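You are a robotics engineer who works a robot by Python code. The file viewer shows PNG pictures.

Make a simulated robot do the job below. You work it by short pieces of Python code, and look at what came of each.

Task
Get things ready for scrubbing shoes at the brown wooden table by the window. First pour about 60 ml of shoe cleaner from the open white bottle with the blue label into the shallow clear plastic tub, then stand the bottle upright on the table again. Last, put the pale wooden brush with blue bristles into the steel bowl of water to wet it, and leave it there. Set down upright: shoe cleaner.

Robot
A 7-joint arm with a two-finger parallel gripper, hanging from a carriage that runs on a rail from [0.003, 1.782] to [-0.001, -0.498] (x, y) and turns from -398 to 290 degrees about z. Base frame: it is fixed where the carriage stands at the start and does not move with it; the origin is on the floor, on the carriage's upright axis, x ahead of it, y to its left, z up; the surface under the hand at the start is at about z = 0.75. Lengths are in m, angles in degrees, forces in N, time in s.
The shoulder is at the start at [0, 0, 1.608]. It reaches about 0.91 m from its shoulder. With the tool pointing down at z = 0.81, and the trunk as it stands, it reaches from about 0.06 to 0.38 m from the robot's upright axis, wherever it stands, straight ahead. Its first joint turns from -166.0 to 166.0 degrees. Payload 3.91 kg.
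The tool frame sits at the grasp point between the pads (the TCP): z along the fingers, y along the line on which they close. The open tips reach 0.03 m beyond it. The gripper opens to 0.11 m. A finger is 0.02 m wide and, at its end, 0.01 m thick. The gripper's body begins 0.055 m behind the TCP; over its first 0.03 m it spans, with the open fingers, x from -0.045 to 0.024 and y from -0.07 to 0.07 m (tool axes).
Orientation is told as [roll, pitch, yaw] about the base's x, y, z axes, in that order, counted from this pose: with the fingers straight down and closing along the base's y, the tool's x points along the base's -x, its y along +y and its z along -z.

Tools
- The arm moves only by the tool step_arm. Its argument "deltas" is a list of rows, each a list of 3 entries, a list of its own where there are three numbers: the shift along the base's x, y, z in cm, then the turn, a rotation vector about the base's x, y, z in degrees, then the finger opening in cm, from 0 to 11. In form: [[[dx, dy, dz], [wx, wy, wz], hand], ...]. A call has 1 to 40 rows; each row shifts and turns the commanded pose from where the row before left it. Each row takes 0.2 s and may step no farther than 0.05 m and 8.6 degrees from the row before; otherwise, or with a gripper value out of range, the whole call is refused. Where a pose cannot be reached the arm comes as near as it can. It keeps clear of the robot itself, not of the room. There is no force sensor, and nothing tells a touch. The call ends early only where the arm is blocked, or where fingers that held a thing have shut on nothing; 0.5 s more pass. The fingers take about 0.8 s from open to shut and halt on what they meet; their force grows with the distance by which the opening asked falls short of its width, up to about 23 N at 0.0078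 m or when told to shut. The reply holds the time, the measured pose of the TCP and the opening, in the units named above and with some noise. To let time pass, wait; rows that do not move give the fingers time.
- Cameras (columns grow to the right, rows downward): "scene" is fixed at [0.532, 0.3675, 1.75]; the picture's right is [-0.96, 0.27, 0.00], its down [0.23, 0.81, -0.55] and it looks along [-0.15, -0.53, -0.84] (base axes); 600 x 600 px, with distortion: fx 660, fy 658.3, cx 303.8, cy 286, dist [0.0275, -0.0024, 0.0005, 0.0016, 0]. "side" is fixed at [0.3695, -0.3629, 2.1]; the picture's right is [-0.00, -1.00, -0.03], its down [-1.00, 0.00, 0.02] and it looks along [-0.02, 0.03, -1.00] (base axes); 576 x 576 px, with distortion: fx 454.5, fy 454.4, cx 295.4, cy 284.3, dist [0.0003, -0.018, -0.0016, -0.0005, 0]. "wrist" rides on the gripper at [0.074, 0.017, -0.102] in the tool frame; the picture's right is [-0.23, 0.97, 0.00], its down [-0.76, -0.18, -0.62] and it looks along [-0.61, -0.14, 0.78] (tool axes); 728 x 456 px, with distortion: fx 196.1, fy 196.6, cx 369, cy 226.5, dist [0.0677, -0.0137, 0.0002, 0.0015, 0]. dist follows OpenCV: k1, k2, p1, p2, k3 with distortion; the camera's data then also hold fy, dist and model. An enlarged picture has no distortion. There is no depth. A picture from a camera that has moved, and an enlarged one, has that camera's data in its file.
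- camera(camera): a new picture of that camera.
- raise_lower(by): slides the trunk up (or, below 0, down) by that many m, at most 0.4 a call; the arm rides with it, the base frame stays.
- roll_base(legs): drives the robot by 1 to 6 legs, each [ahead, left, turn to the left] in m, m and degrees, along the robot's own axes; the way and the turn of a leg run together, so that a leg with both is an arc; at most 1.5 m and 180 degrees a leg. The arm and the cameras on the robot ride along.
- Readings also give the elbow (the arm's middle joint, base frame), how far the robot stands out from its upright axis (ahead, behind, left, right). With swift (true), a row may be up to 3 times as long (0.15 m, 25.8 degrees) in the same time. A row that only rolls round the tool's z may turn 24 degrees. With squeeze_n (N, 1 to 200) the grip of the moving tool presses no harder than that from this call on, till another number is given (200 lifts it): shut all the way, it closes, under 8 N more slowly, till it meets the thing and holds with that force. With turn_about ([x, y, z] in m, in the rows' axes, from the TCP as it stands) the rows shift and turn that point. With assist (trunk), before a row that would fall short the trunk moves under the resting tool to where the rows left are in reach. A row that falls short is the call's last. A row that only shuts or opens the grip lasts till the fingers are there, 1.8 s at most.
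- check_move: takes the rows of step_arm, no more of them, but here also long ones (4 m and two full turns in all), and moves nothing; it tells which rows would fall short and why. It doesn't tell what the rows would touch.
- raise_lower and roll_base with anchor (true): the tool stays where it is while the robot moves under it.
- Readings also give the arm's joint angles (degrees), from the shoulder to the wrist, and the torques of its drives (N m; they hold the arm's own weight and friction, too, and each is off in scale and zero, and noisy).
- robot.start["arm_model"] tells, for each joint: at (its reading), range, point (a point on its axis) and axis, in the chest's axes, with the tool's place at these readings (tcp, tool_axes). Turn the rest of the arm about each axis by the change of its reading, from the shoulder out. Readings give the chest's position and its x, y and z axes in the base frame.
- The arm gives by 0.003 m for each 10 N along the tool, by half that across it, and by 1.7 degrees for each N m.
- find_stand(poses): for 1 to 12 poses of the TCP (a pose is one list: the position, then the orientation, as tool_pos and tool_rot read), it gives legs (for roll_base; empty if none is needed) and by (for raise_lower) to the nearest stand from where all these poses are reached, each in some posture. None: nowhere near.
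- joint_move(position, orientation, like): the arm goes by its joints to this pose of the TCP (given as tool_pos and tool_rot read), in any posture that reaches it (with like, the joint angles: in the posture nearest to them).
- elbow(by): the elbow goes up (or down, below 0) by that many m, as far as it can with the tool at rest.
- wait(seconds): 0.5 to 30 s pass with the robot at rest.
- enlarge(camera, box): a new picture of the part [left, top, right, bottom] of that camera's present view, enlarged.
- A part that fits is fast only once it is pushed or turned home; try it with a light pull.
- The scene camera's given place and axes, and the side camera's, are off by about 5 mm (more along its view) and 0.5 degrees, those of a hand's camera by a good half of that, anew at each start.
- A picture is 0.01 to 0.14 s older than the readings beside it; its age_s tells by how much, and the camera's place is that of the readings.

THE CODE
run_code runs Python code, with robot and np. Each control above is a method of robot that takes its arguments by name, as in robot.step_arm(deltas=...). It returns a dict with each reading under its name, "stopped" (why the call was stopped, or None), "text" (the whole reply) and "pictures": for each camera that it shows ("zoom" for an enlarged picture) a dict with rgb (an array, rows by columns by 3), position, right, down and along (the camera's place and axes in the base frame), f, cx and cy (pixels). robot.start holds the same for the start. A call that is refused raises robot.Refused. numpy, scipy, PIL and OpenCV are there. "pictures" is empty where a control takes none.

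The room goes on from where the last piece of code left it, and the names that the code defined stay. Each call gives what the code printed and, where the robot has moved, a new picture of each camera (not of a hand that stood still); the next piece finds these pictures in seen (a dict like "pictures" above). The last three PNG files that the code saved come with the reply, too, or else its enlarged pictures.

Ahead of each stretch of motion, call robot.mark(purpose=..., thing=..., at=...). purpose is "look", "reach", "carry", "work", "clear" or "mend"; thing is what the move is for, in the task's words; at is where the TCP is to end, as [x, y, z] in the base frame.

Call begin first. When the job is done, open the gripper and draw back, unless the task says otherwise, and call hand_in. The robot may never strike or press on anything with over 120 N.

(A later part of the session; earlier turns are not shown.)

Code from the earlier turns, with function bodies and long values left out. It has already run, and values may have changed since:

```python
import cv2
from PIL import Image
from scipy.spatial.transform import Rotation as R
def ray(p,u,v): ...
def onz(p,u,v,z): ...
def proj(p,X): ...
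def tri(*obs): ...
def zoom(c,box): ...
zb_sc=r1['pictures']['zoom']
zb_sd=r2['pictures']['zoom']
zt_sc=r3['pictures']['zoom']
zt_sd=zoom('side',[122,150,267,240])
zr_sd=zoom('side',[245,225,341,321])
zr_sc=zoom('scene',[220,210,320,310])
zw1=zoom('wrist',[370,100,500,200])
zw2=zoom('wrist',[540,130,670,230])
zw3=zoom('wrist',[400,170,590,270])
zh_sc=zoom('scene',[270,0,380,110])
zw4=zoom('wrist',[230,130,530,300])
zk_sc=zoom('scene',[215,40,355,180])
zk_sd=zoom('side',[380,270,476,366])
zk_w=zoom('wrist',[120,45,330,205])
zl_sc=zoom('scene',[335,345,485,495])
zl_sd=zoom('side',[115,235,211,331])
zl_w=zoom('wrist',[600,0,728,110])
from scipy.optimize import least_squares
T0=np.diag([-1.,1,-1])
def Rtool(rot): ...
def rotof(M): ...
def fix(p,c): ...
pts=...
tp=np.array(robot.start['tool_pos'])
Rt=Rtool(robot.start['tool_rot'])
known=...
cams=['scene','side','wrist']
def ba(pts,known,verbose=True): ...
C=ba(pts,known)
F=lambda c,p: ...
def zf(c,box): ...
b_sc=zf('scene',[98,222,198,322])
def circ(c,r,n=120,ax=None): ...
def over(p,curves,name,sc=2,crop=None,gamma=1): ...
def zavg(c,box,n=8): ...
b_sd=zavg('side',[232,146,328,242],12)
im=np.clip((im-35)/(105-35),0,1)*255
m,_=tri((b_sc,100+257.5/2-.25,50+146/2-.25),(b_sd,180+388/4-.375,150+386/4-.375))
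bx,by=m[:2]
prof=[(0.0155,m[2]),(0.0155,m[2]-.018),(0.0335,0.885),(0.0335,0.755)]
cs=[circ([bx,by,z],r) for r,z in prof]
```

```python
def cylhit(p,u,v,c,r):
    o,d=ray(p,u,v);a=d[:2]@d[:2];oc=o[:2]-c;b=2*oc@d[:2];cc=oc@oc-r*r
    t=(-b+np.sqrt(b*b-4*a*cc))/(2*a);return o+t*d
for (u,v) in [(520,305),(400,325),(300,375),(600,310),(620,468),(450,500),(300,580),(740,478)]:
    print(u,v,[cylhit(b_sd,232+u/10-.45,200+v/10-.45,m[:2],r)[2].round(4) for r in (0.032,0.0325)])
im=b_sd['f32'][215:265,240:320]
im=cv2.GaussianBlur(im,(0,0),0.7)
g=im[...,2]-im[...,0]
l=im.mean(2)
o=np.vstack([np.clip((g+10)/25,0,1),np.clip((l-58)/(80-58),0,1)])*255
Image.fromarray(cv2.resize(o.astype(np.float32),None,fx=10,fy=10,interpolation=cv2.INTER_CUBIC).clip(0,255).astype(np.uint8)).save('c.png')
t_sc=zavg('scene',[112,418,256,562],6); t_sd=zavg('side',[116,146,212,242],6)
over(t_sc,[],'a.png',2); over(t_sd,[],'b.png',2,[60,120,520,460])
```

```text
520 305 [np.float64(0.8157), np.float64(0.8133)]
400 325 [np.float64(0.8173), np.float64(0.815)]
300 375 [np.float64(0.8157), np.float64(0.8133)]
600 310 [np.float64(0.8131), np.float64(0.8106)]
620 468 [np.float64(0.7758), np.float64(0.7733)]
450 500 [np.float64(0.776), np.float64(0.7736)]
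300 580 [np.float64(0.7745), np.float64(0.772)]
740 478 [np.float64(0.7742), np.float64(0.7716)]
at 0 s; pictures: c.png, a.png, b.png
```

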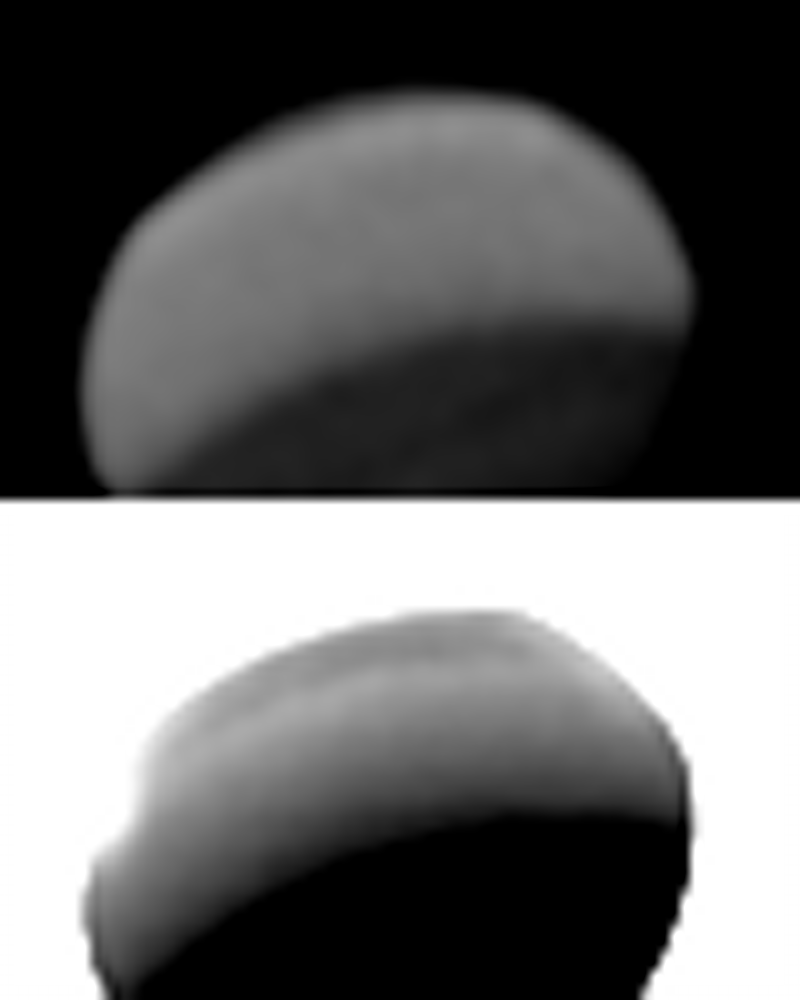

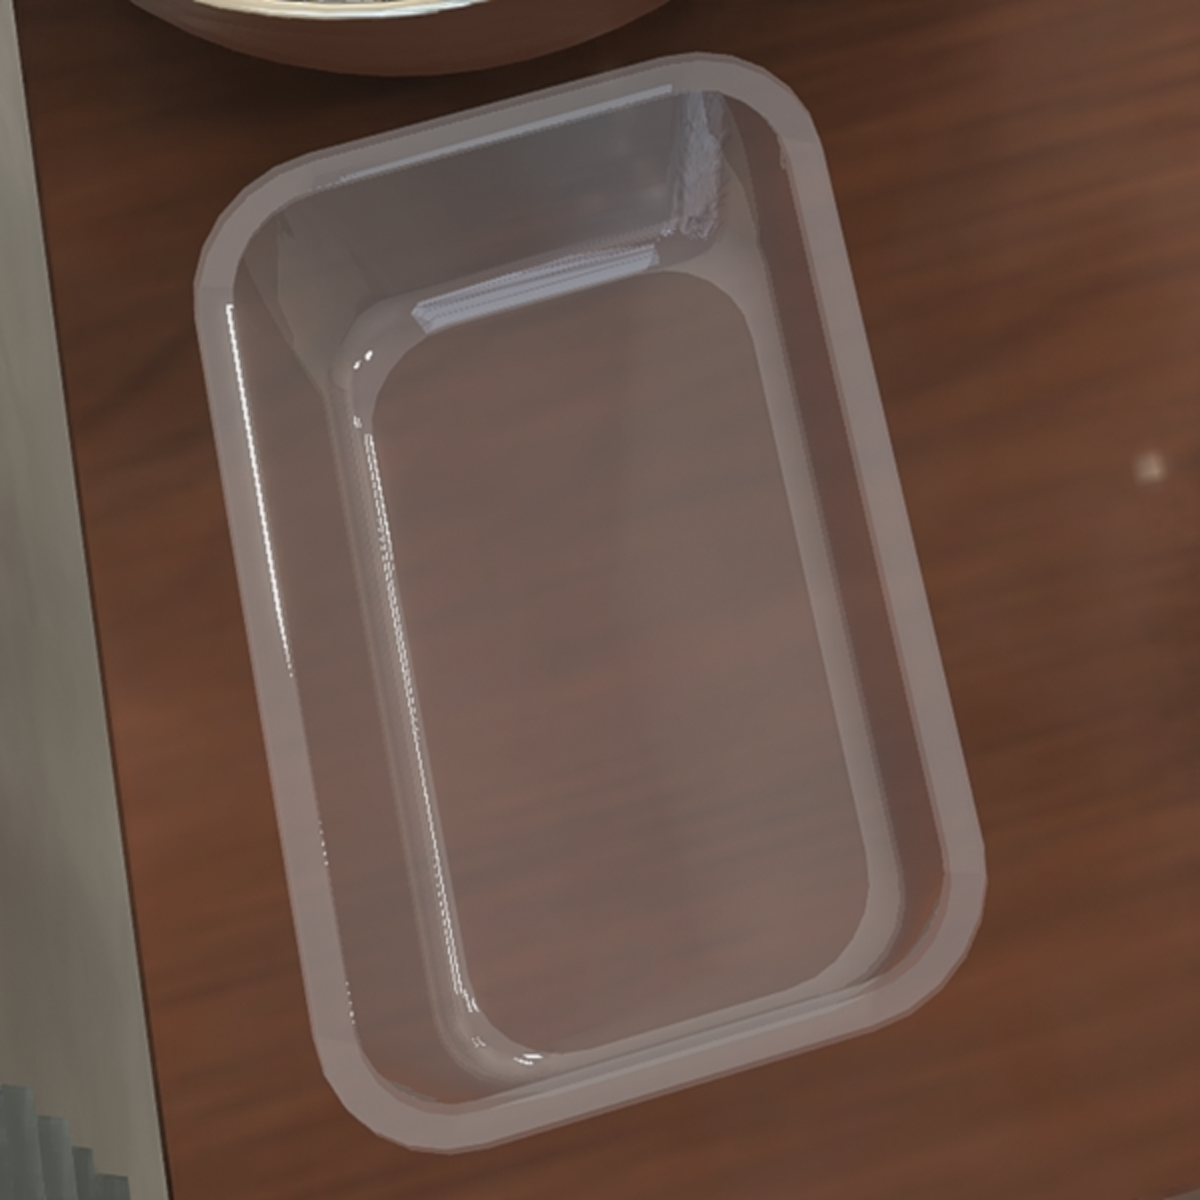

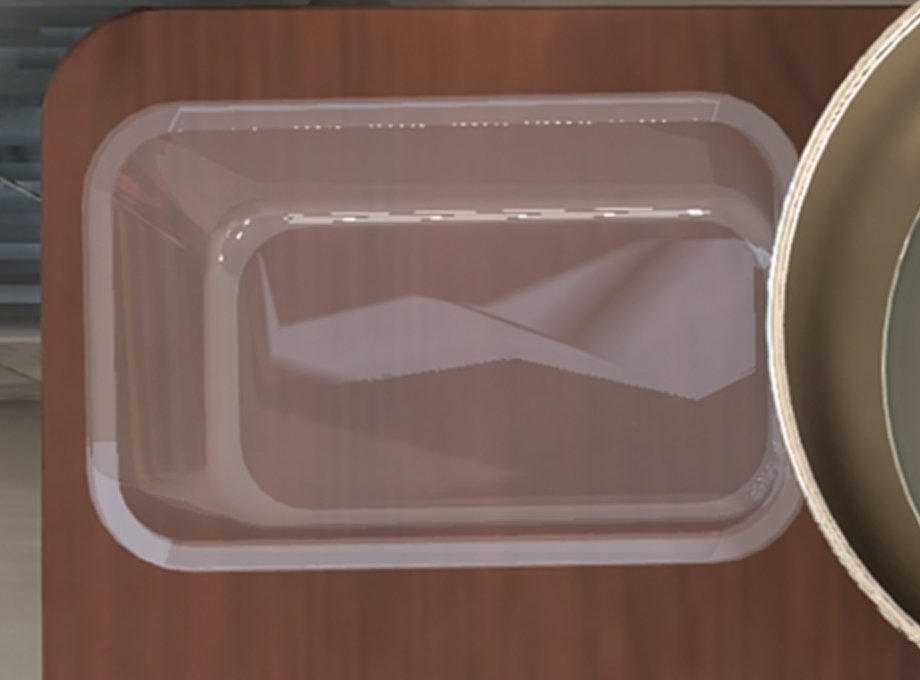

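```python
Zt_sc=F('scene',zt_sc);Zt_sd=F('side',zt_sd);Zw2=F('wrist',zw2);Zw3=F('wrist',zw3);Zw1=F('wrist',zw1)
Zr_sc=F('scene',zr_sc);Zr_sd=F('side',zr_sd)
def fitcirc(obs,x0):
    def res(x): return [np.linalg.norm(onz(p,u,v,x[2])[:2]-x[:2])-x[3] for p,uv in obs for u,v in uv]
    s=least_squares(res,x0);return s.x,np.abs(s.fun).max()
bowl,e=fitcirc([(Zt_sc,[(143,175),(290,36),(415,145),(265,279),(185,256),(370,235)]),(Zt_sd,[(270,280),(407,142),(544,280),(407,417)]),(Zw3,[(667,215),(560,152),(630,298)])],[.6,-.14,.85,.1]);print('bowl',bowl,e)
wat,e=fitcirc([(Zt_sc,[(181,190),(300,90),(403,175),(215,123),(370,113)]),(Zt_sd,[(308,293),(420,181),(533,293),(415,407)]),(Zw3,[(575,180),(560,228)])],[.6,-.14,.80,.08]);print('water',wat,e)
def sdrr(P,c,a,hx,hy,r):
    d=P[:2]-c;q=np.abs([d[0]*np.cos(a)+d[1]*np.sin(a),-d[0]*np.sin(a)+d[1]*np.cos(a)])-[hx-r,hy-r]
    return np.linalg.norm(np.maximum(q,0))+min(q.max(),0)-r
def rr(c,a,hx,hy,r,z):
    P=[]
    for k,(sx,sy) in enumerate([(1,1),(-1,1),(-1,-1),(1,-1)]):
        for t in np.linspace(0,np.pi/2,10)+k*np.pi/2: P.append([sx*(hx-r)+r*np.cos(t),sy*(hy-r)+r*np.sin(t)])
    P=np.array(P+[P[0]])@np.array([[np.cos(a),np.sin(a)],[-np.sin(a),np.cos(a)]])+c
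    return np.c_[P,np.full(len(P),z)]
A=lambda L:[(u/2-.25,v/2-.25) for u,v in L]
B=lambda L:[(60+u/2-.25,120+v/2-.25) for u,v in L]
obs=[(t_sc,A([(198,335),(310,1020),(300,155),(640,60),(826,160),(980,830),(880,1026),(500,1143),(222,208),(780,80),(965,968),(360,1120)])),
     (t_sd,B([(200,101),(690,92),(83,210),(87,460),(210,571),(690,563),(110,130),(118,545)]))]
s=least_squares(lambda x:[sdrr(onz(p,u,v,x[6]),x[:2],*x[2:6]) for p,uv in obs for u,v in uv],[.6,.035,0,.055,.085,.02,.8]);rim=s.x;print('rim',rim,np.abs(s.fun).max())
obs=[(t_sc,A([(373,430),(463,970),(440,330),(640,274),(754,340),(866,850),(800,984),(580,1050),(390,365),(725,290),(855,945),(497,1033)])),
     (t_sd,B([(310,227),(690,220),(238,300),(241,440),(320,508),(690,501),(258,247),(262,490)]))]
s=least_squares(lambda x:[sdrr(onz(p,u,v,x[6]),x[:2],*x[2:6]) for p,uv in obs for u,v in uv],[.6,.035,0,.035,.065,.015,.75]);flo=s.x;print('floor',flo,np.abs(s.fun).max())
print('brush', tri((Zr_sd,333,181),(Zw1,335,368),(Zr_sc,128,228)), tri((Zr_sd,212,374),(Zw1,457,153),(Zr_sc,476,317)))
print('brush back', tri((Zr_sd,366,205),(Zr_sc,155,189)), tri((Zr_sd,246,394),(Zr_sc,490,271)))
print('sole',tri((Zr_sd,105,300),(Zr_sc,400,402),(Zw1,603,241)))
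sh_sc=zf('scene',[220,220,410,410]); sh_sd=zf('side',[195,230,295,330]); sh_w=zf('wrist',[440,0,728,240])
```

```text
bowl [ 0.6062 -0.1368  0.837   0.0964] 0.0013628111717994967
water [ 0.6068 -0.1365  0.7798  0.0827] 0.0012601353314898728
rim [0.6136 0.0485 0.0117 0.0565 0.0881 0.0237 0.7938] 0.0009255697213906566
floor [0.6139 0.0485 0.0092 0.0352 0.0664 0.0165 0.7484] 0.0007128927698677075
brush (array([ 0.4338, -0.3479,  0.7879]), [0.0009, 0.0009, 0.0006]) (array([ 0.3413, -0.2894,  0.786 ]), [0.0009, 0.0006, 0.0004])
brush back (array([ 0.4227, -0.3632,  0.7849]), [0.0005, 0.0005]) (array([ 0.3323, -0.3051,  0.7859]), [0.0002, 0.0002])
sole (array([ 0.3778, -0.2409,  0.8256]), [0.0002, 0.0003, 0.0005])
at 0 s; pictures: 046_zoom.png, 047_zoom.png, 048_zoom.png
```

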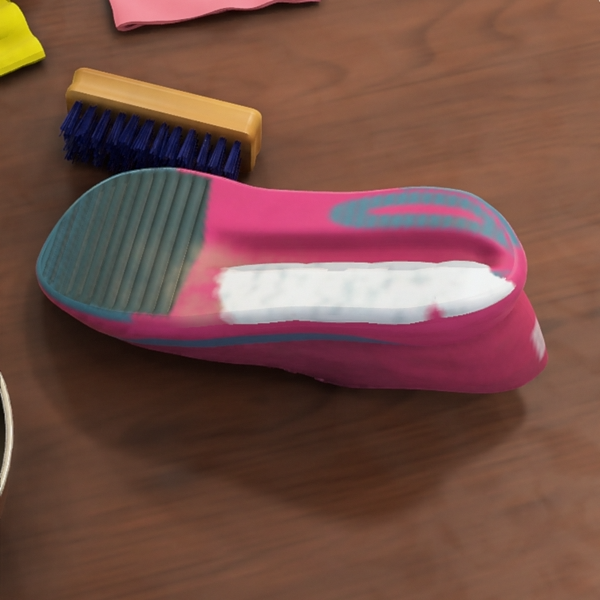

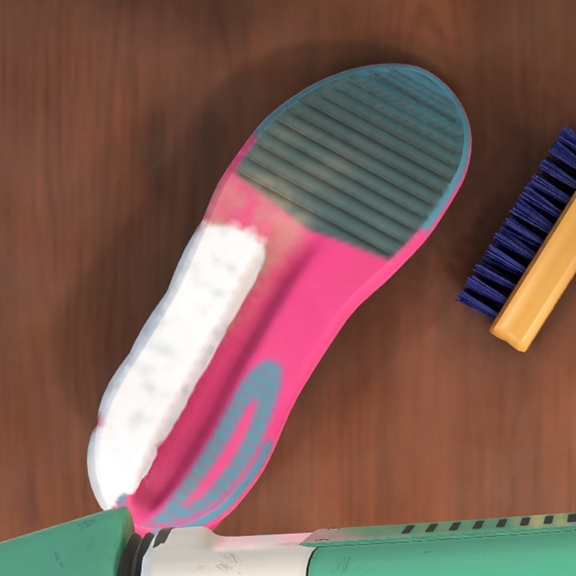

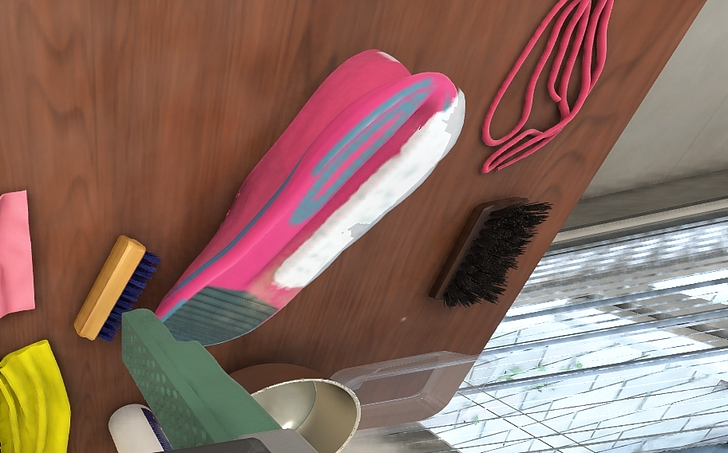

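```python
bl_sc=zf('scene',[0,420,180,600]); bl_sd=zf('side',[0,35,180,215]); bl_w=zf('wrist',[540,190,728,350])
```

```text
at 0 s; pictures: 049_zoom.png, 050_zoom.png, 051_zoom.png
```

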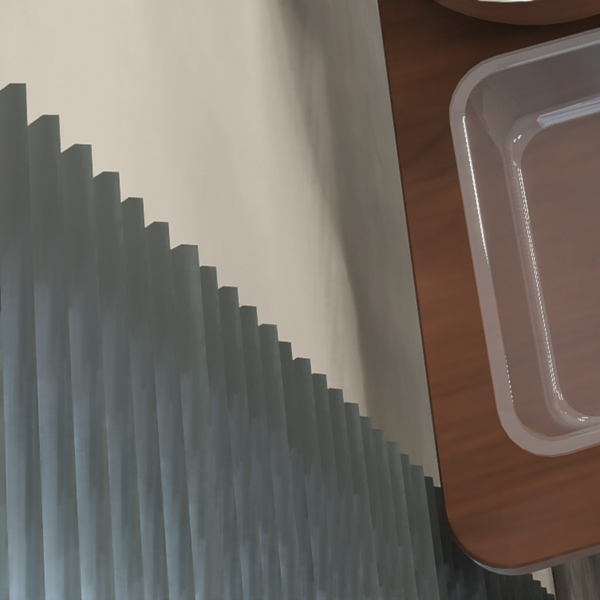

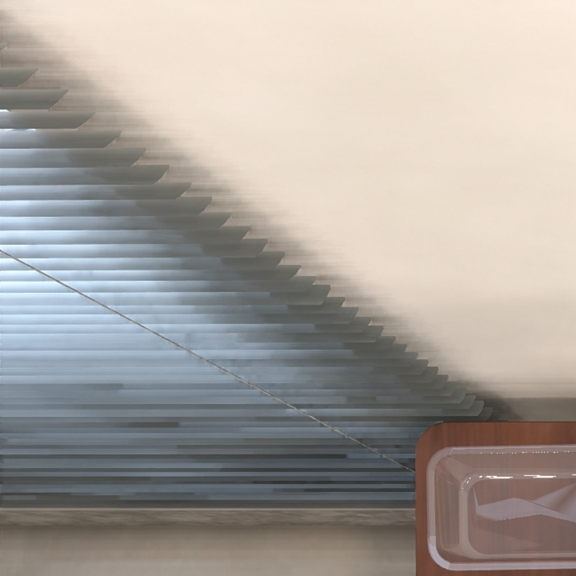

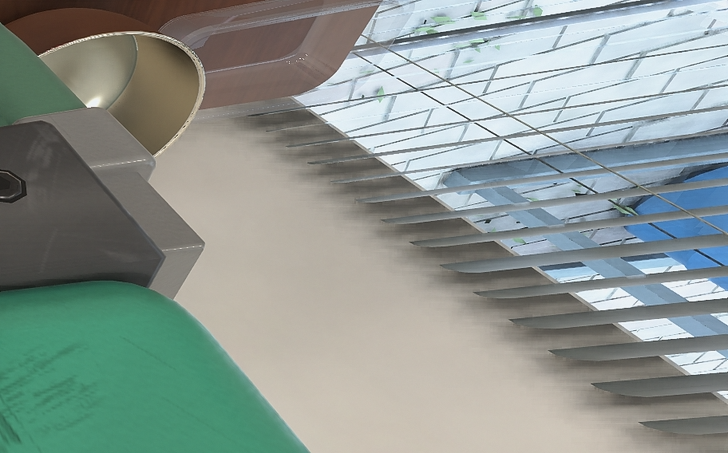

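```python
def az(o1,o2):
    (a,d),(b,e)=ray(*o1),ray(*o2);t=np.linalg.solve(np.c_[d[:2],-e[:2]],(b-a)[:2]);return a+t[0]*d
print('blind',az((bl_sc,168,222),(bl_sd,153,182)),az((bl_sc,168,222),(bl_w,441,265)))
print('table far edge',onz(bl_sd,500,422,.749),'end',onz(bl_sd,415,520,.749))
print('shoe',tri((sh_sc,331,213),(sh_sd,273,361),(sh_w,292,222)),tri((sh_sc,435,312),(sh_sd,101,424)),onz(sh_sd,445,85,.80),onz(sh_sd,471,150,.805),onz(sh_sd,430,235,.81),onz(sh_sd,350,315,.82))
print('black brush',onz(F('side',zl_sd),297,22,.775),onz(F('side',zl_sd),190,215,.785))
AM=robot.start['arm_model'];q0=np.array(AM['at']);QR=np.array(AM['range']);JP=np.array(AM['point']);JA=np.array(AM['axis']);JA/=np.linalg.norm(JA,axis=1)[:,None]
def fk(q,chest):
    M=np.eye(3);t=np.zeros(3);P=[]
    for i in range(7):
        P.append(M@JP[i]+t+chest)
        Ri=R.from_rotvec(JA[i]*np.radians(q[i]-q0[i])).as_matrix()
        t=t+M@(JP[i]-Ri@JP[i]);M=M@Ri
    return M@np.array(AM['tcp'])+t+chest, M@np.array(AM['tool_axes']).T, np.array(P)
def ik(p,M,chest,qi,w=1e-5):
    def res(q):
        a,b,_=fk(q,chest);return np.r_[(a-p),0.2*R.from_matrix(b@M.T).as_rotvec(),w*(q-qi)]
    s=least_squares(res,np.clip(qi,QR[:,0]+.1,QR[:,1]-.1),bounds=(QR[:,0],QR[:,1]),x_scale=30);return s.x,np.linalg.norm(s.fun[:6])
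Rx=lambda a:R.from_euler('x',a,degrees=True).as_matrix()
Ry=lambda a:R.from_euler('y',a,degrees=True).as_matrix()
Rz=lambda a:R.from_euler('z',a,degrees=True).as_matrix()
def side(yaw,tilt,up=True):  # fingers heading yaw, dipped by tilt, camera above
    return Rz(yaw)@Ry(-90+tilt)@T0@(Rz(180) if up else np.eye(3))
print(side(0,20))
for up in (True,False):
  for cz in (1.3,1.21):
    ch=np.array([0,0,cz]);q=q0.copy();q[6]+=180*up;q[5]=-30
    for nm,p,M in [('pre',[.52,-.293,.90],side(0,22,up)),('grasp',[.595,-.293,.86],side(0,22,up)),('lift',[.595,-.27,.98],side(0,22,up)),('mid',[.6,-.1,.98],side(-8,22,up)),('mid',[.6,.05,.97],Rx(15)@side(-15,22,up)),('45',[.605,.12,.89],Rx(45)@side(-20,22,up)),('85',[.605,.13,.85],Rx(85)@side(-20,22,up))]:
        q,e=ik(np.array(p),M,ch,q);print(up,cz,nm,q.round(0),round(e,4),fk(q,ch)[2][[3,5]].round(2).tolist())
```

```text
blind [0.7125 0.1088 1.0858] [0.7185 0.1005 1.0643]
table far edge [0.7025 0.0834 0.749 ] end [0.6108 0.1653 0.749 ]
shoe (array([ 0.3274, -0.1881,  0.8487]), [0.0009, 0.0016, 0.0012]) (array([ 0.2995, -0.1079,  0.8681]), [0.0003, 0.0003]) [ 0.4643 -0.2669  0.8   ] [ 0.4317 -0.28    0.805 ] [ 0.3895 -0.2599  0.81  ] [ 0.3503 -0.2211  0.82  ]
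black brush [0.4857 0.0518 0.775 ] [0.3912 0.102  0.785 ]
[[ 0.342   0.      0.9397]
 [ 0.     -1.      0.    ]
 [ 0.9397  0.     -0.342 ]]
True 1.3 pre [-16.  49. 103.  90.  21. -80.  83.] 0.0 [[0.26, 0.04, 1.06], [0.33, -0.29, 0.98]]
True 1.3 grasp [ -7.  51.  99.  70.  19. -66.  78.] 0.0 [[0.27, -0.0, 1.07], [0.4, -0.29, 0.94]]
True 1.3 lift [-18.  58.  97.  91.  11. -76.  90.] 0.0 [[0.3, 0.06, 1.11], [0.4, -0.27, 1.06]]
True 1.3 mid [-48.  66. 111. 105.  10. -55.  91.] 0.0 [[0.24, 0.21, 1.15], [0.41, -0.07, 1.06]]
True 1.3 mid [-61.  80. 120. 104.  11. -37.  96.] 0.0 [[0.19, 0.29, 1.22], [0.42, 0.08, 1.06]]
True 1.3 45 [-54.  82. 133.  92.  14. -41. 108.] 0.0 [[0.23, 0.27, 1.23], [0.43, 0.11, 0.99]]
True 1.3 85 [-40.  79. 143.  83.   8. -65. 133.] 0.0 [[0.28, 0.2, 1.2], [0.43, 0.06, 0.92]]
True 1.21 pre [-17.  54.  98. 102.  15. -87.  92.] 0.0 [[0.28, 0.05, 1.0], [0.33, -0.29, 0.98]]
True 1.21 grasp [-13.  55.  95.  84.  14. -74.  88.] 0.0 [[0.29, 0.03, 1.0], [0.4, -0.29, 0.94]]
True 1.21 lift [-18.  63.  90.  99.   4. -82.  98.] 0.0 [[0.31, 0.06, 1.05], [0.4, -0.27, 1.06]]
True 1.21 mid [-50.  68. 100. 114.  -2. -60. 104.] 0.0 [[0.24, 0.23, 1.07], [0.41, -0.07, 1.06]]
True 1.21 mid [-66.  83. 109. 113.  -7. -40. 113.] 0.0 [[0.18, 0.31, 1.15], [0.42, 0.08, 1.06]]
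True 1.21 45 [-62.  87. 122. 103.   1. -42. 125.] 0.0 [[0.2, 0.3, 1.17], [0.43, 0.11, 0.99]]
True 1.21 85 [-47.  87. 134.  97.   4. -67. 143.] 0.0 [[0.26, 0.24, 1.16], [0.43, 0.06, 0.92]]
False 1.3 pre [-16.  49. 103.  90.  21. -80. -97.] 0.0 [[0.26, 0.04, 1.06], [0.33, -0.29, 0.98]]
False 1.3 grasp [  -7.   51.   99.   70.   19.  -66. -102.] 0.0 [[0.27, -0.0, 1.07], [0.4, -0.29, 0.94]]
False 1.3 lift [-18.  58.  97.  91.  11. -76. -90.] 0.0 [[0.3, 0.06, 1.11], [0.4, -0.27, 1.06]]
False 1.3 mid [-48.  66. 111. 105.  10. -55. -89.] 0.0 [[0.24, 0.21, 1.15], [0.41, -0.07, 1.06]]
False 1.3 mid [-61.  80. 120. 104.  11. -37. -84.] 0.0 [[0.19, 0.29, 1.22], [0.42, 0.08, 1.06]]
False 1.3 45 [-54.  82. 133.  92.  14. -41. -72.] 0.0 [[0.23, 0.27, 1.23], [0.43, 0.11, 0.99]]
False 1.3 85 [-40.  79. 143.  83.   8. -65. -47.] 0.0 [[0.28, 0.2, 1.2], [0.43, 0.06, 0.92]]
False 1.21 pre [-17.  54.  98. 102.  15. -87. -88.] 0.0 [[0.28, 0.05, 1.0], [0.33, -0.29, 0.98]]
False 1.21 grasp [-13.  55.  95.  84.  14. -74. -92.] 0.0 [[0.29, 0.03, 1.0], [0.4, -0.29, 0.94]]
False 1.21 lift [-18.  63.  90.  99.   4. -82. -82.] 0.0 [[0.31, 0.06, 1.05], [0.4, -0.27, 1.06]]
False 1.21 mid [-50.  68. 100. 114.  -2. -60. -76.] 0.0 [[0.24, 0.23, 1.07], [0.41, -0.07, 1.06]]
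False 1.21 mid [-66.  83. 109. 113.  -7. -40. -67.] 0.0 [[0.18, 0.31, 1.15], [0.42, 0.08, 1.06]]
False 1.21 45 [-62.  87. 122. 103.   1. -42. -55.] 0.0 [[0.2, 0.3, 1.17], [0.43, 0.11, 0.99]]
False 1.21 85 [-47.  87. 134.  97.   5. -67. -37.] 0.0 [[0.26, 0.24, 1.16], [0.43, 0.06, 0.92]]
at 0 s; pictures: none, as the robot has not moved
```

```python
from scipy.interpolate import PchipInterpolator, CubicSpline
cur={'p':np.array(robot.start['tool_pos']),'M':Rtool([0,0,0]),'g':11.0}
def mkrows(f,vmax=0.035,wmax=8.0,nmin=2,ramp=0.25):
    # f(s)->(p,M,grip); eased sampling within the row limits
    S=np.linspace(0,1,400);Q=[f(s) for s in S]
    c=np.r_[0,np.cumsum([max(np.linalg.norm(b[0]-a[0])/vmax,np.degrees(R.from_matrix(b[1]@a[1].T).magnitude())/wmax,1e-9) for a,b in zip(Q,Q[1:])])]
    n=max(nmin,int(np.ceil(c[-1]/(1-ramp))))
    tt=(np.arange(n)+.5)/n;v=np.minimum(1,np.minimum(tt,1-tt)/ramp) if ramp>0 else np.ones(n);u=np.cumsum(v)/v.sum()
    rows=[];p,M=cur['p'],cur['M']
    for s in np.interp(u*c[-1],c,S):
        p2,M2,g=f(s);rows.append([((p2-p)*100).tolist(),R.from_matrix(M2@M.T).as_rotvec(degrees=True).tolist(),float(g)]);p,M=p2,M2
    return rows,(p,M,g)
def show(r):
    print({k:r[k] for k in ('stopped','time_s','tool_pos','tool_rot','finger_gap','joint angles','joint torques','elbow','chest position')})
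    print('err',(np.array(r['tool_pos'])-cur['p']).round(4),R.from_matrix(Rtool(r['tool_rot'])@cur['M'].T).as_rotvec(degrees=True).round(2))
def go(rw,**kw):
    global last
    rows,end=rw;last=robot.step_arm(deltas=rows,**kw);cur['p'],cur['M'],cur['g']=end;show(last);return last
TILT=22;Mg=side(0,TILT);ax=Mg[:,2]
pg=np.array([bx-0.004,by,0.856]);ppre=pg-0.085*ax
DZ=0.31
p0=cur['p'].copy()
w0=p0+[0,0,0.205];w1=ppre+[0,0,DZ]-0.205*ax
def f(s):
    M=Ry((-90+TILT)*s)@T0@Rz(180*s)
    return p0+(ppre+[0,0,DZ]-p0)*s,M,11+(9-11)*s
rw=mkrows(f,wmax=8.4,ramp=0.15);print(len(rw[0]),ppre)
q=q0.copy()
for s in np.linspace(0,1,8):
    p,M,_=f(s);q,e=ik(p,M,np.array([0,0,1.608]),q);print(q.round(0),round(e,4))
print(robot.check_move(deltas=rw[0])['text'])
```

```text
27 [ 0.5187 -0.2928  0.8878]
[ 18.  42.  74.  75. -40. -89. -86.] 0.0
[ 11.  47.  85.  81. -37. -88. -65.] 0.0
[  6.  53.  95.  86. -34. -86. -46.] 0.0
[  3.  61. 106.  89. -32. -83. -29.] 0.0
[  3.  70. 116.  92. -29. -80. -12.] 0.0
[  5.  78. 125.  92. -26. -79.   3.] 0.0
[  8.  84. 136.  92. -23. -79.  18.] 0.0
[ 13.  88. 146.  89. -22. -80.  33.] 0.0
every row is in reach
at 0 s; pictures: scene, wrist, side
```

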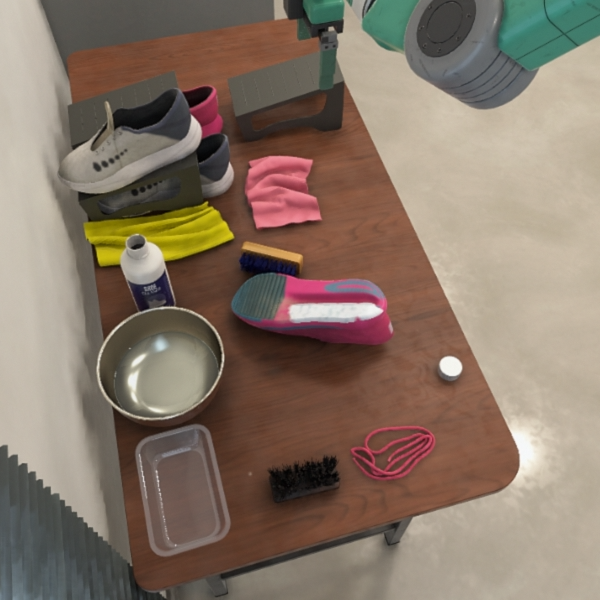

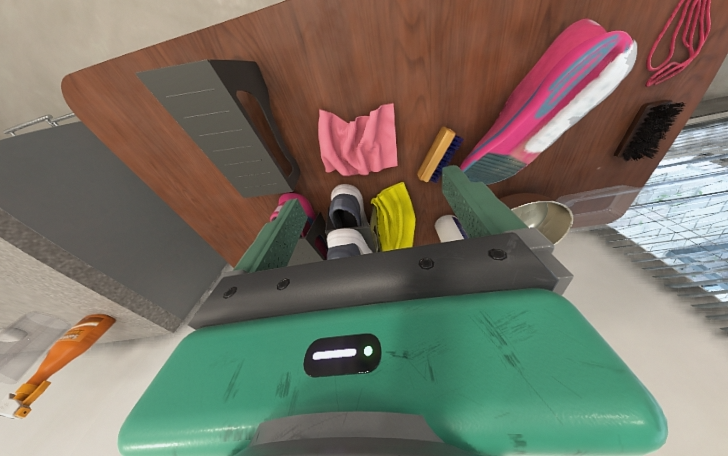

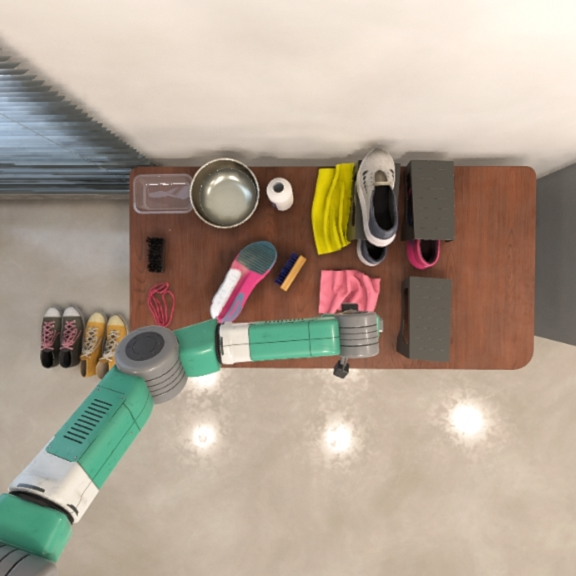

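```python
ref_a=zavg('scene',[125,415,225,515],6);ref_b=zavg('scene',[135,465,235,565],6)
robot.mark(purpose='reach',thing='open white bottle of shoe cleaner',at=pg.tolist())
r=go(rw)
Image.fromarray(ref_a['rgb']).save('a.png')
```

```text
{'stopped': None, 'time_s': 5.8, 'tool_pos': [0.5178, -0.289, 1.1959], 'tool_rot': [0.3, 67.9, -179.7], 'finger_gap': 0.0921, 'joint angles': [-1.0, 74.9, 129.0, 89.0, -4.8, -83.9, 51.5], 'joint torques': [1.1, 18.06, -8.72, -0.58, 0.93, -0.72, -0.11], 'elbow': [0.3388, -0.0218, 1.4939], 'chest position': [-0.0003, -0.0002, 1.608]}
err [-0.0009  0.0038 -0.0019] [-0.11  0.1   0.02]
at 6 s; pictures: scene, wrist, side, a.png
```

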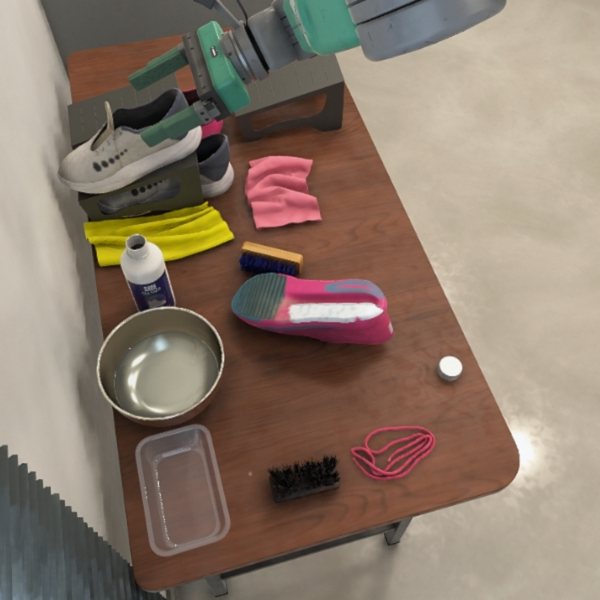

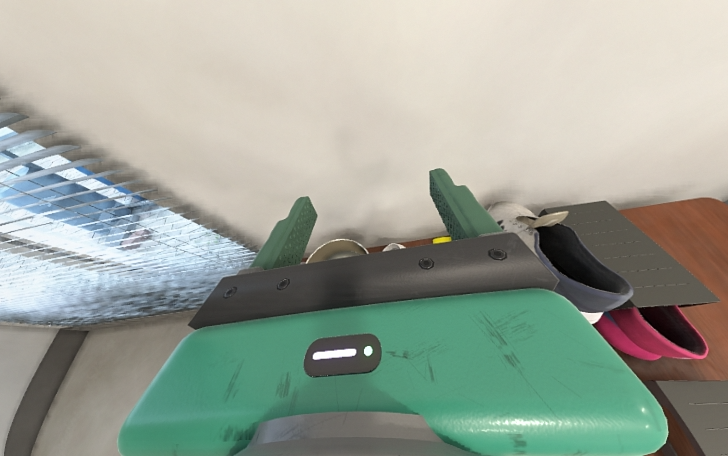

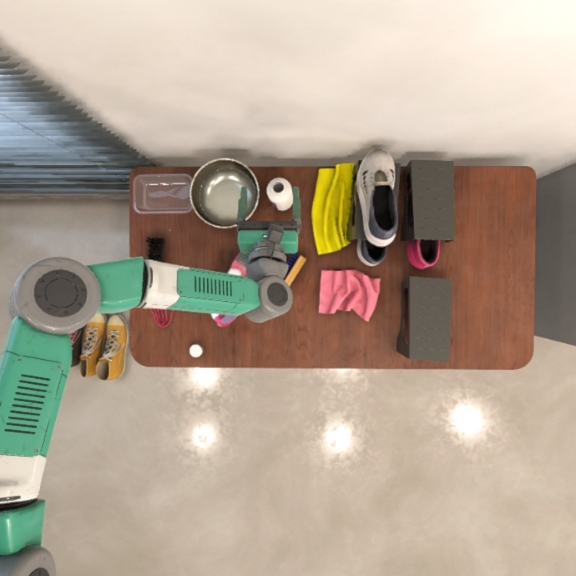

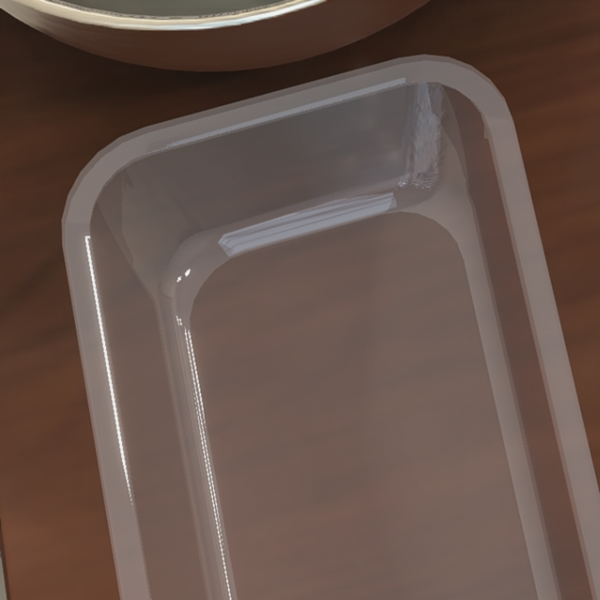

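```python
r=robot.raise_lower(by=-DZ);cur['p']=cur['p']-[0,0,DZ];show(r)
w=F('wrist',robot.camera(camera='wrist')['pictures']['wrist'])
cs=[circ([bx,by,z],r_) for r_,z in [(0.0155,m[2]),(0.0335,0.893),(0.0335,0.856),(0.0335,0.757)]]+[circ(bowl[:3],bowl[3])]
over(w,cs,'a.png',3,[220,0,560,300])
```

```text
{'stopped': None, 'time_s': 10.3, 'tool_pos': [0.5182, -0.29, 0.887], 'tool_rot': [0.6, 68.0, -179.5], 'finger_gap': 0.0921, 'joint angles': [-1.2, 74.9, 128.8, 89.1, -4.7, -83.9, 51.7], 'joint torques': [1.58, 18.1, -8.88, -0.62, 0.93, -0.75, -0.11], 'elbow': [0.3373, -0.0249, 1.1821], 'chest position': [0.0012, -0.0003, 1.298]}
err [-0.0005  0.0028 -0.0008] [-0.22 -0.   -0.06]
at 10 s; pictures: scene, wrist, side, a.png
```

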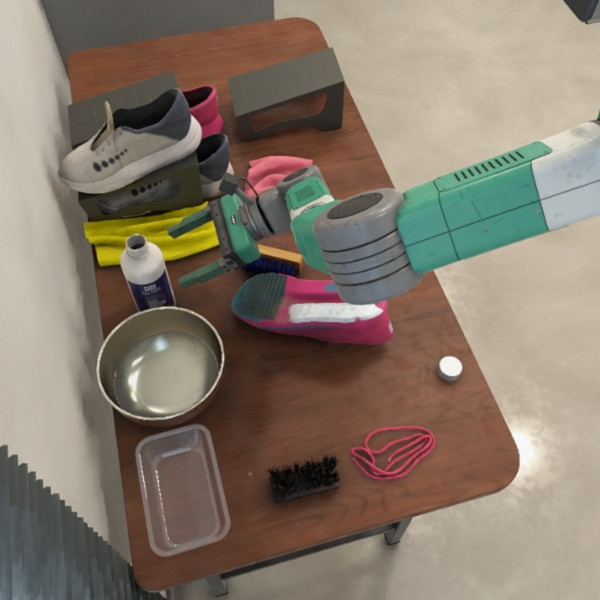

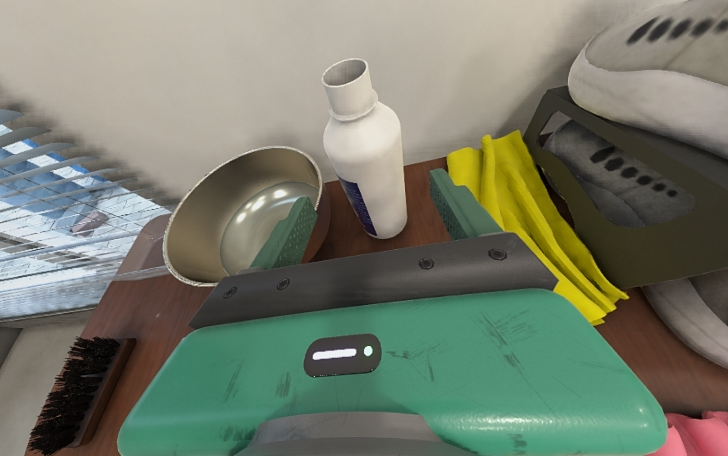

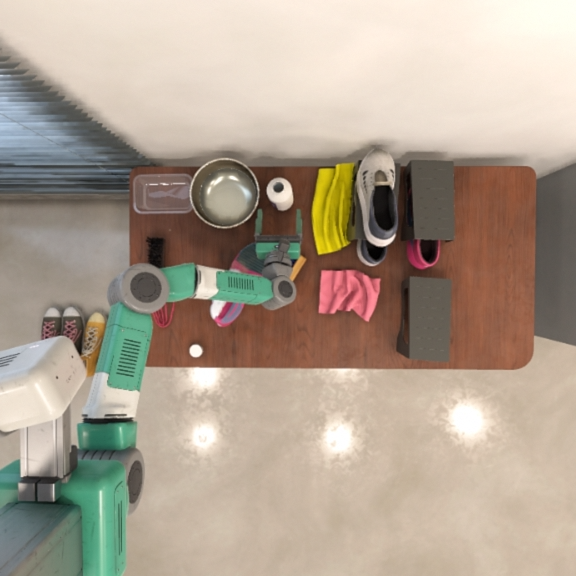

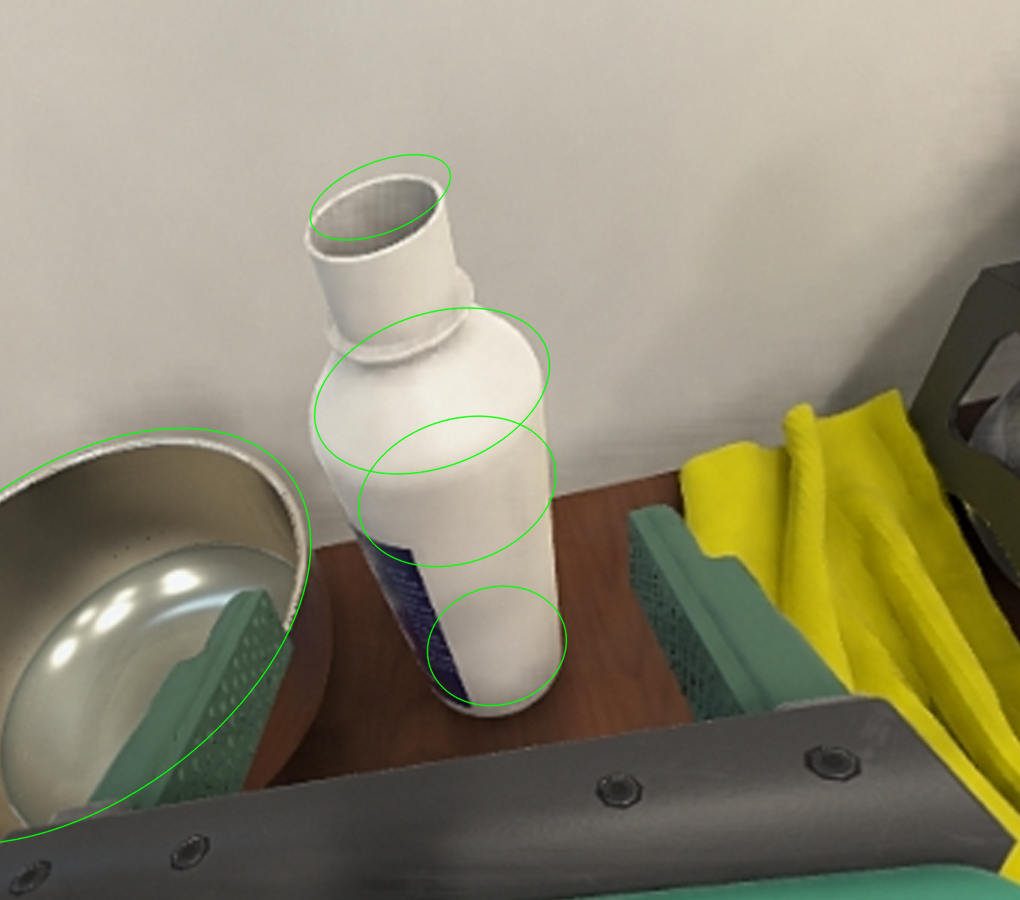

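```python
rr_=[robot.enlarge(camera='wrist',box=[280,50,450,245]) for i in range(3)]
for x in rr_: print(x['pictures']['zoom']['position'],x['pictures']['zoom']['along'],x.get('tool_pos'))
w2a=rr_[-1]['pictures']['zoom']
w2b=zoom('wrist',[60,140,330,360])
w2c=zoom('wrist',[400,110,700,350])
print(rr_[0].keys())
```

```text
[ 0.4509 -0.3079  0.9938] [ 0.497   0.1384 -0.8566] None
[ 0.4509 -0.3079  0.9938] [ 0.497   0.1384 -0.8566] None
[ 0.4509 -0.3079  0.9938] [ 0.497   0.1384 -0.8566] None
dict_keys(['stopped', 'text', '2.42 times; it has an f, cx and cy of its own', 'pictures'])
at 10 s; pictures: 073_zoom.png, 074_zoom.png, 075_zoom.png
```

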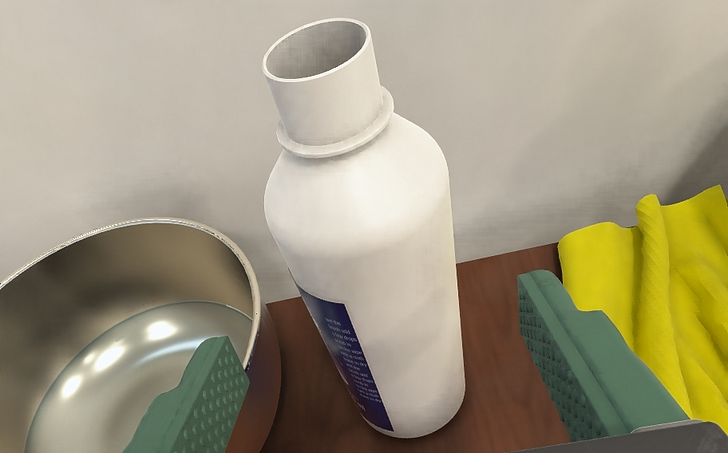

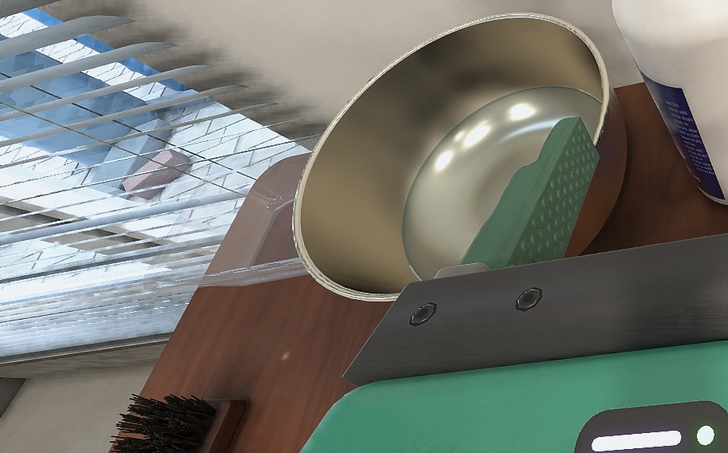

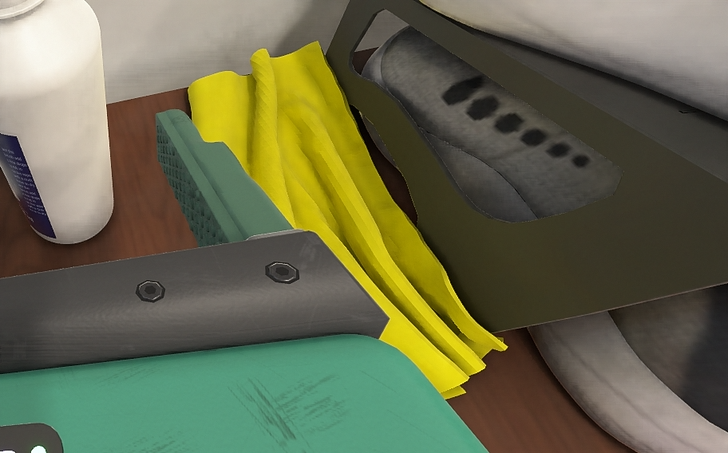

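```python
h2_sc=zoom('scene',[115,195,235,315]);h2_sd=zoom('side',[232,160,328,256]);w2d=zoom('wrist',[290,50,412,126])
```

```text
at 10 s; pictures: 076_zoom.png, 077_zoom.png, 078_zoom.png
```

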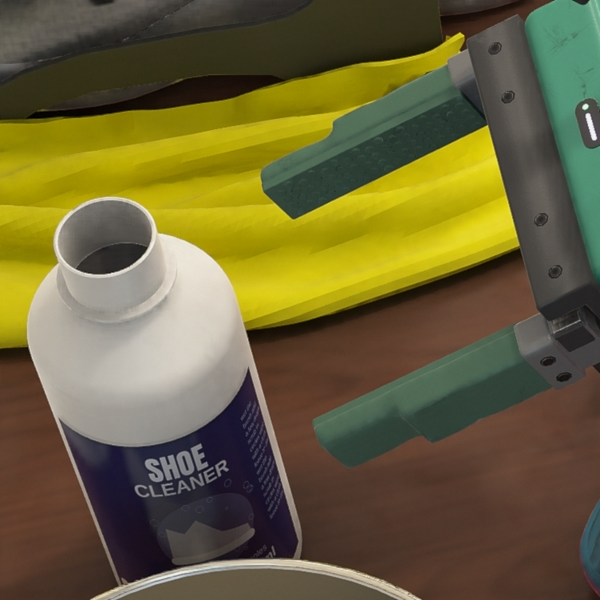

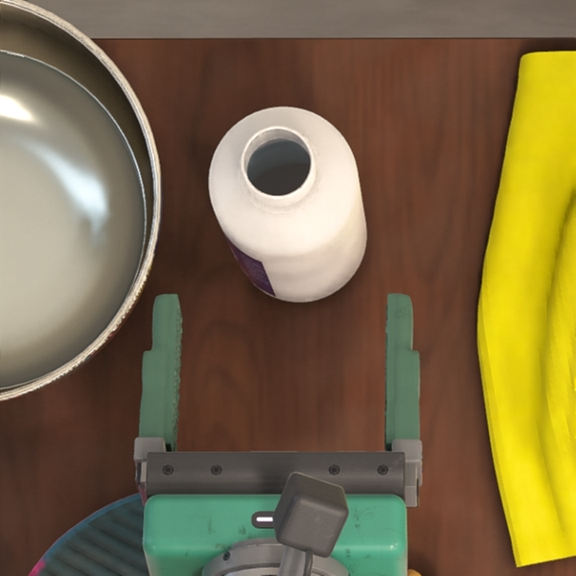

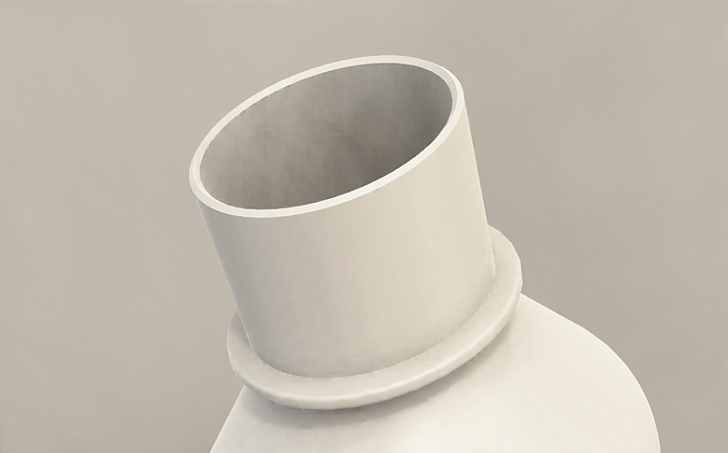

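```python
pts['mouth']=[('scene',h2_sc,105.5,238),('side',h2_sd,276.7,162.2),('wrist',w2d,326,130.5)]
pts['spot'].append(('wrist',w2b,286,356))
pts['lab1']=[('wrist',w2a,344,304),('scene',h2_sc,250,367),('side',h2_sd,262.5,262.5)]
pts['lab2']=[('wrist',w2a,394,431),('scene',h2_sc,299,541),('side',h2_sd,275.5,296)]
for n,a,b,c in [('s1',(494,48),(383,469),(w2c,281,272)),('s2',(508,96),(334,469),(w2c,150,290)),('s3',(541,219),(216,470),(w2b,528,299)),('s4',(555,272),(168,470),(w2b,423,314))]:
    pts[n]=[('scene',h2_sc,*a),('side',h2_sd,*b),('wrist',*c)]
tp2=np.array(r['tool_pos']);Rt2=Rtool(r['tool_rot'])
known2=known+[('side',h2_sd,179,295,tp2+Rt2@[.009,-.046,.03]),('side',h2_sd,387,294,tp2+Rt2@[.009,.046,.03]),('scene',h2_sc,278,204,tp2+Rt2@[0,.046,.03]),('wrist',w2a,237,360,tp2+Rt2@[0,-.046,.03]),('wrist',w2a,518,306,tp2+Rt2@[0,.046,.03])]
Cold=C
C=ba(pts,known2)
for n in ('s1','s2','s3','s4'): print(Rt2.T@(tri(*[(F(c,p),u,v) for c,p,u,v in pts[n]])[0]-tp2))
```

```text
cost 12.44640416211554 75
scene [ 0.0031 -0.004   0.0056] [ 0.07    0.5234 -0.3412]
side [0.0006 0.0002 0.0021] [ 0.1678  0.0454 -0.0329]
wrist [ 0.0002  0.0008 -0.0036] [-0.052  -0.0835 -0.2775]
spot [0.5101 0.0436 0.7487] [0.0005, 0.0006, 0.0002, 0.0003]
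pink1 [ 0.3892 -0.4091  0.7557] [0.0002, 0.0001, 0.0002]
yel [ 0.4355 -0.399   0.7541] [0.0005, 0.0002, 0.0004]
pink2 [ 0.2634 -0.3996  0.7506] [0.0, 0.0]
pink3 [ 0.2387 -0.5452  0.7633] [0.0002, 0.0002]
rk1 [ 0.3622 -0.771   0.8138] [0.0003, 0.0001, 0.0002]
rk2 [ 0.3708 -0.653   0.8156] [0.0005, 0.0004, 0.0005]
rk3 [ 0.1474 -0.642   0.8643] [0.0003, 0.0005, 0.0007]
rk4 [ 0.1391 -0.749   0.8636] [0.0001, 0.0001]
rk5 [ 0.2035 -0.6616  0.8537] [0.0002, 0.0002, 0.0003]
rk6 [ 0.198  -0.7371  0.8534] [0.0001, 0.0001, 0.0001]
lace1 [0.3514 0.064  0.7506] [0.0001, 0.0002, 0.0002]
lace2 [0.3021 0.0834 0.7549] [0.0001, 0.0002, 0.0001]
mouth [ 0.5988 -0.2918  0.9355] [0.0001, 0.0002, 0.0003]
lab1 [ 0.5671 -0.2805  0.8693] [0.0003, 0.0002, 0.0004]
lab2 [ 0.5675 -0.2802  0.7625] [0.0002, 0.0001, 0.0002]
s1 [ 0.4684 -0.3362  0.9327] [0.0002, 0.0001, 0.0003]
s2 [ 0.4683 -0.3154  0.9333] [0.0001, 0.0002, 0.0001]
s3 [ 0.4684 -0.2652  0.9326] [0.0001, 0.0001, 0.0001]
s4 [ 0.4685 -0.2445  0.9322] [0.0, 0.0, 0.0]
scene 307 485 [[303.4573 476.2673]]
scene 187 216 [[184.5474 211.9547]]
wrist 521 139 [[517.2383 146.0023]]
wrist 174 208 [[175.5888 213.9621]]
side 179 295 [[177.7138 296.906 ]]
side 387 294 [[384.4663 296.0137]]
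scene 278 204 [[282.2396 208.2555]]
wrist 237 360 [[238.8618 360.7481]]
wrist 518 306 [[514.6194 305.744 ]]
[ 0.0236  0.0466 -0.0631]
[ 0.0241  0.0257 -0.0635]
[ 0.0238 -0.0246 -0.0634]
[ 0.0235 -0.0453 -0.0632]
at 10 s; pictures: none, as the robot has not moved
```

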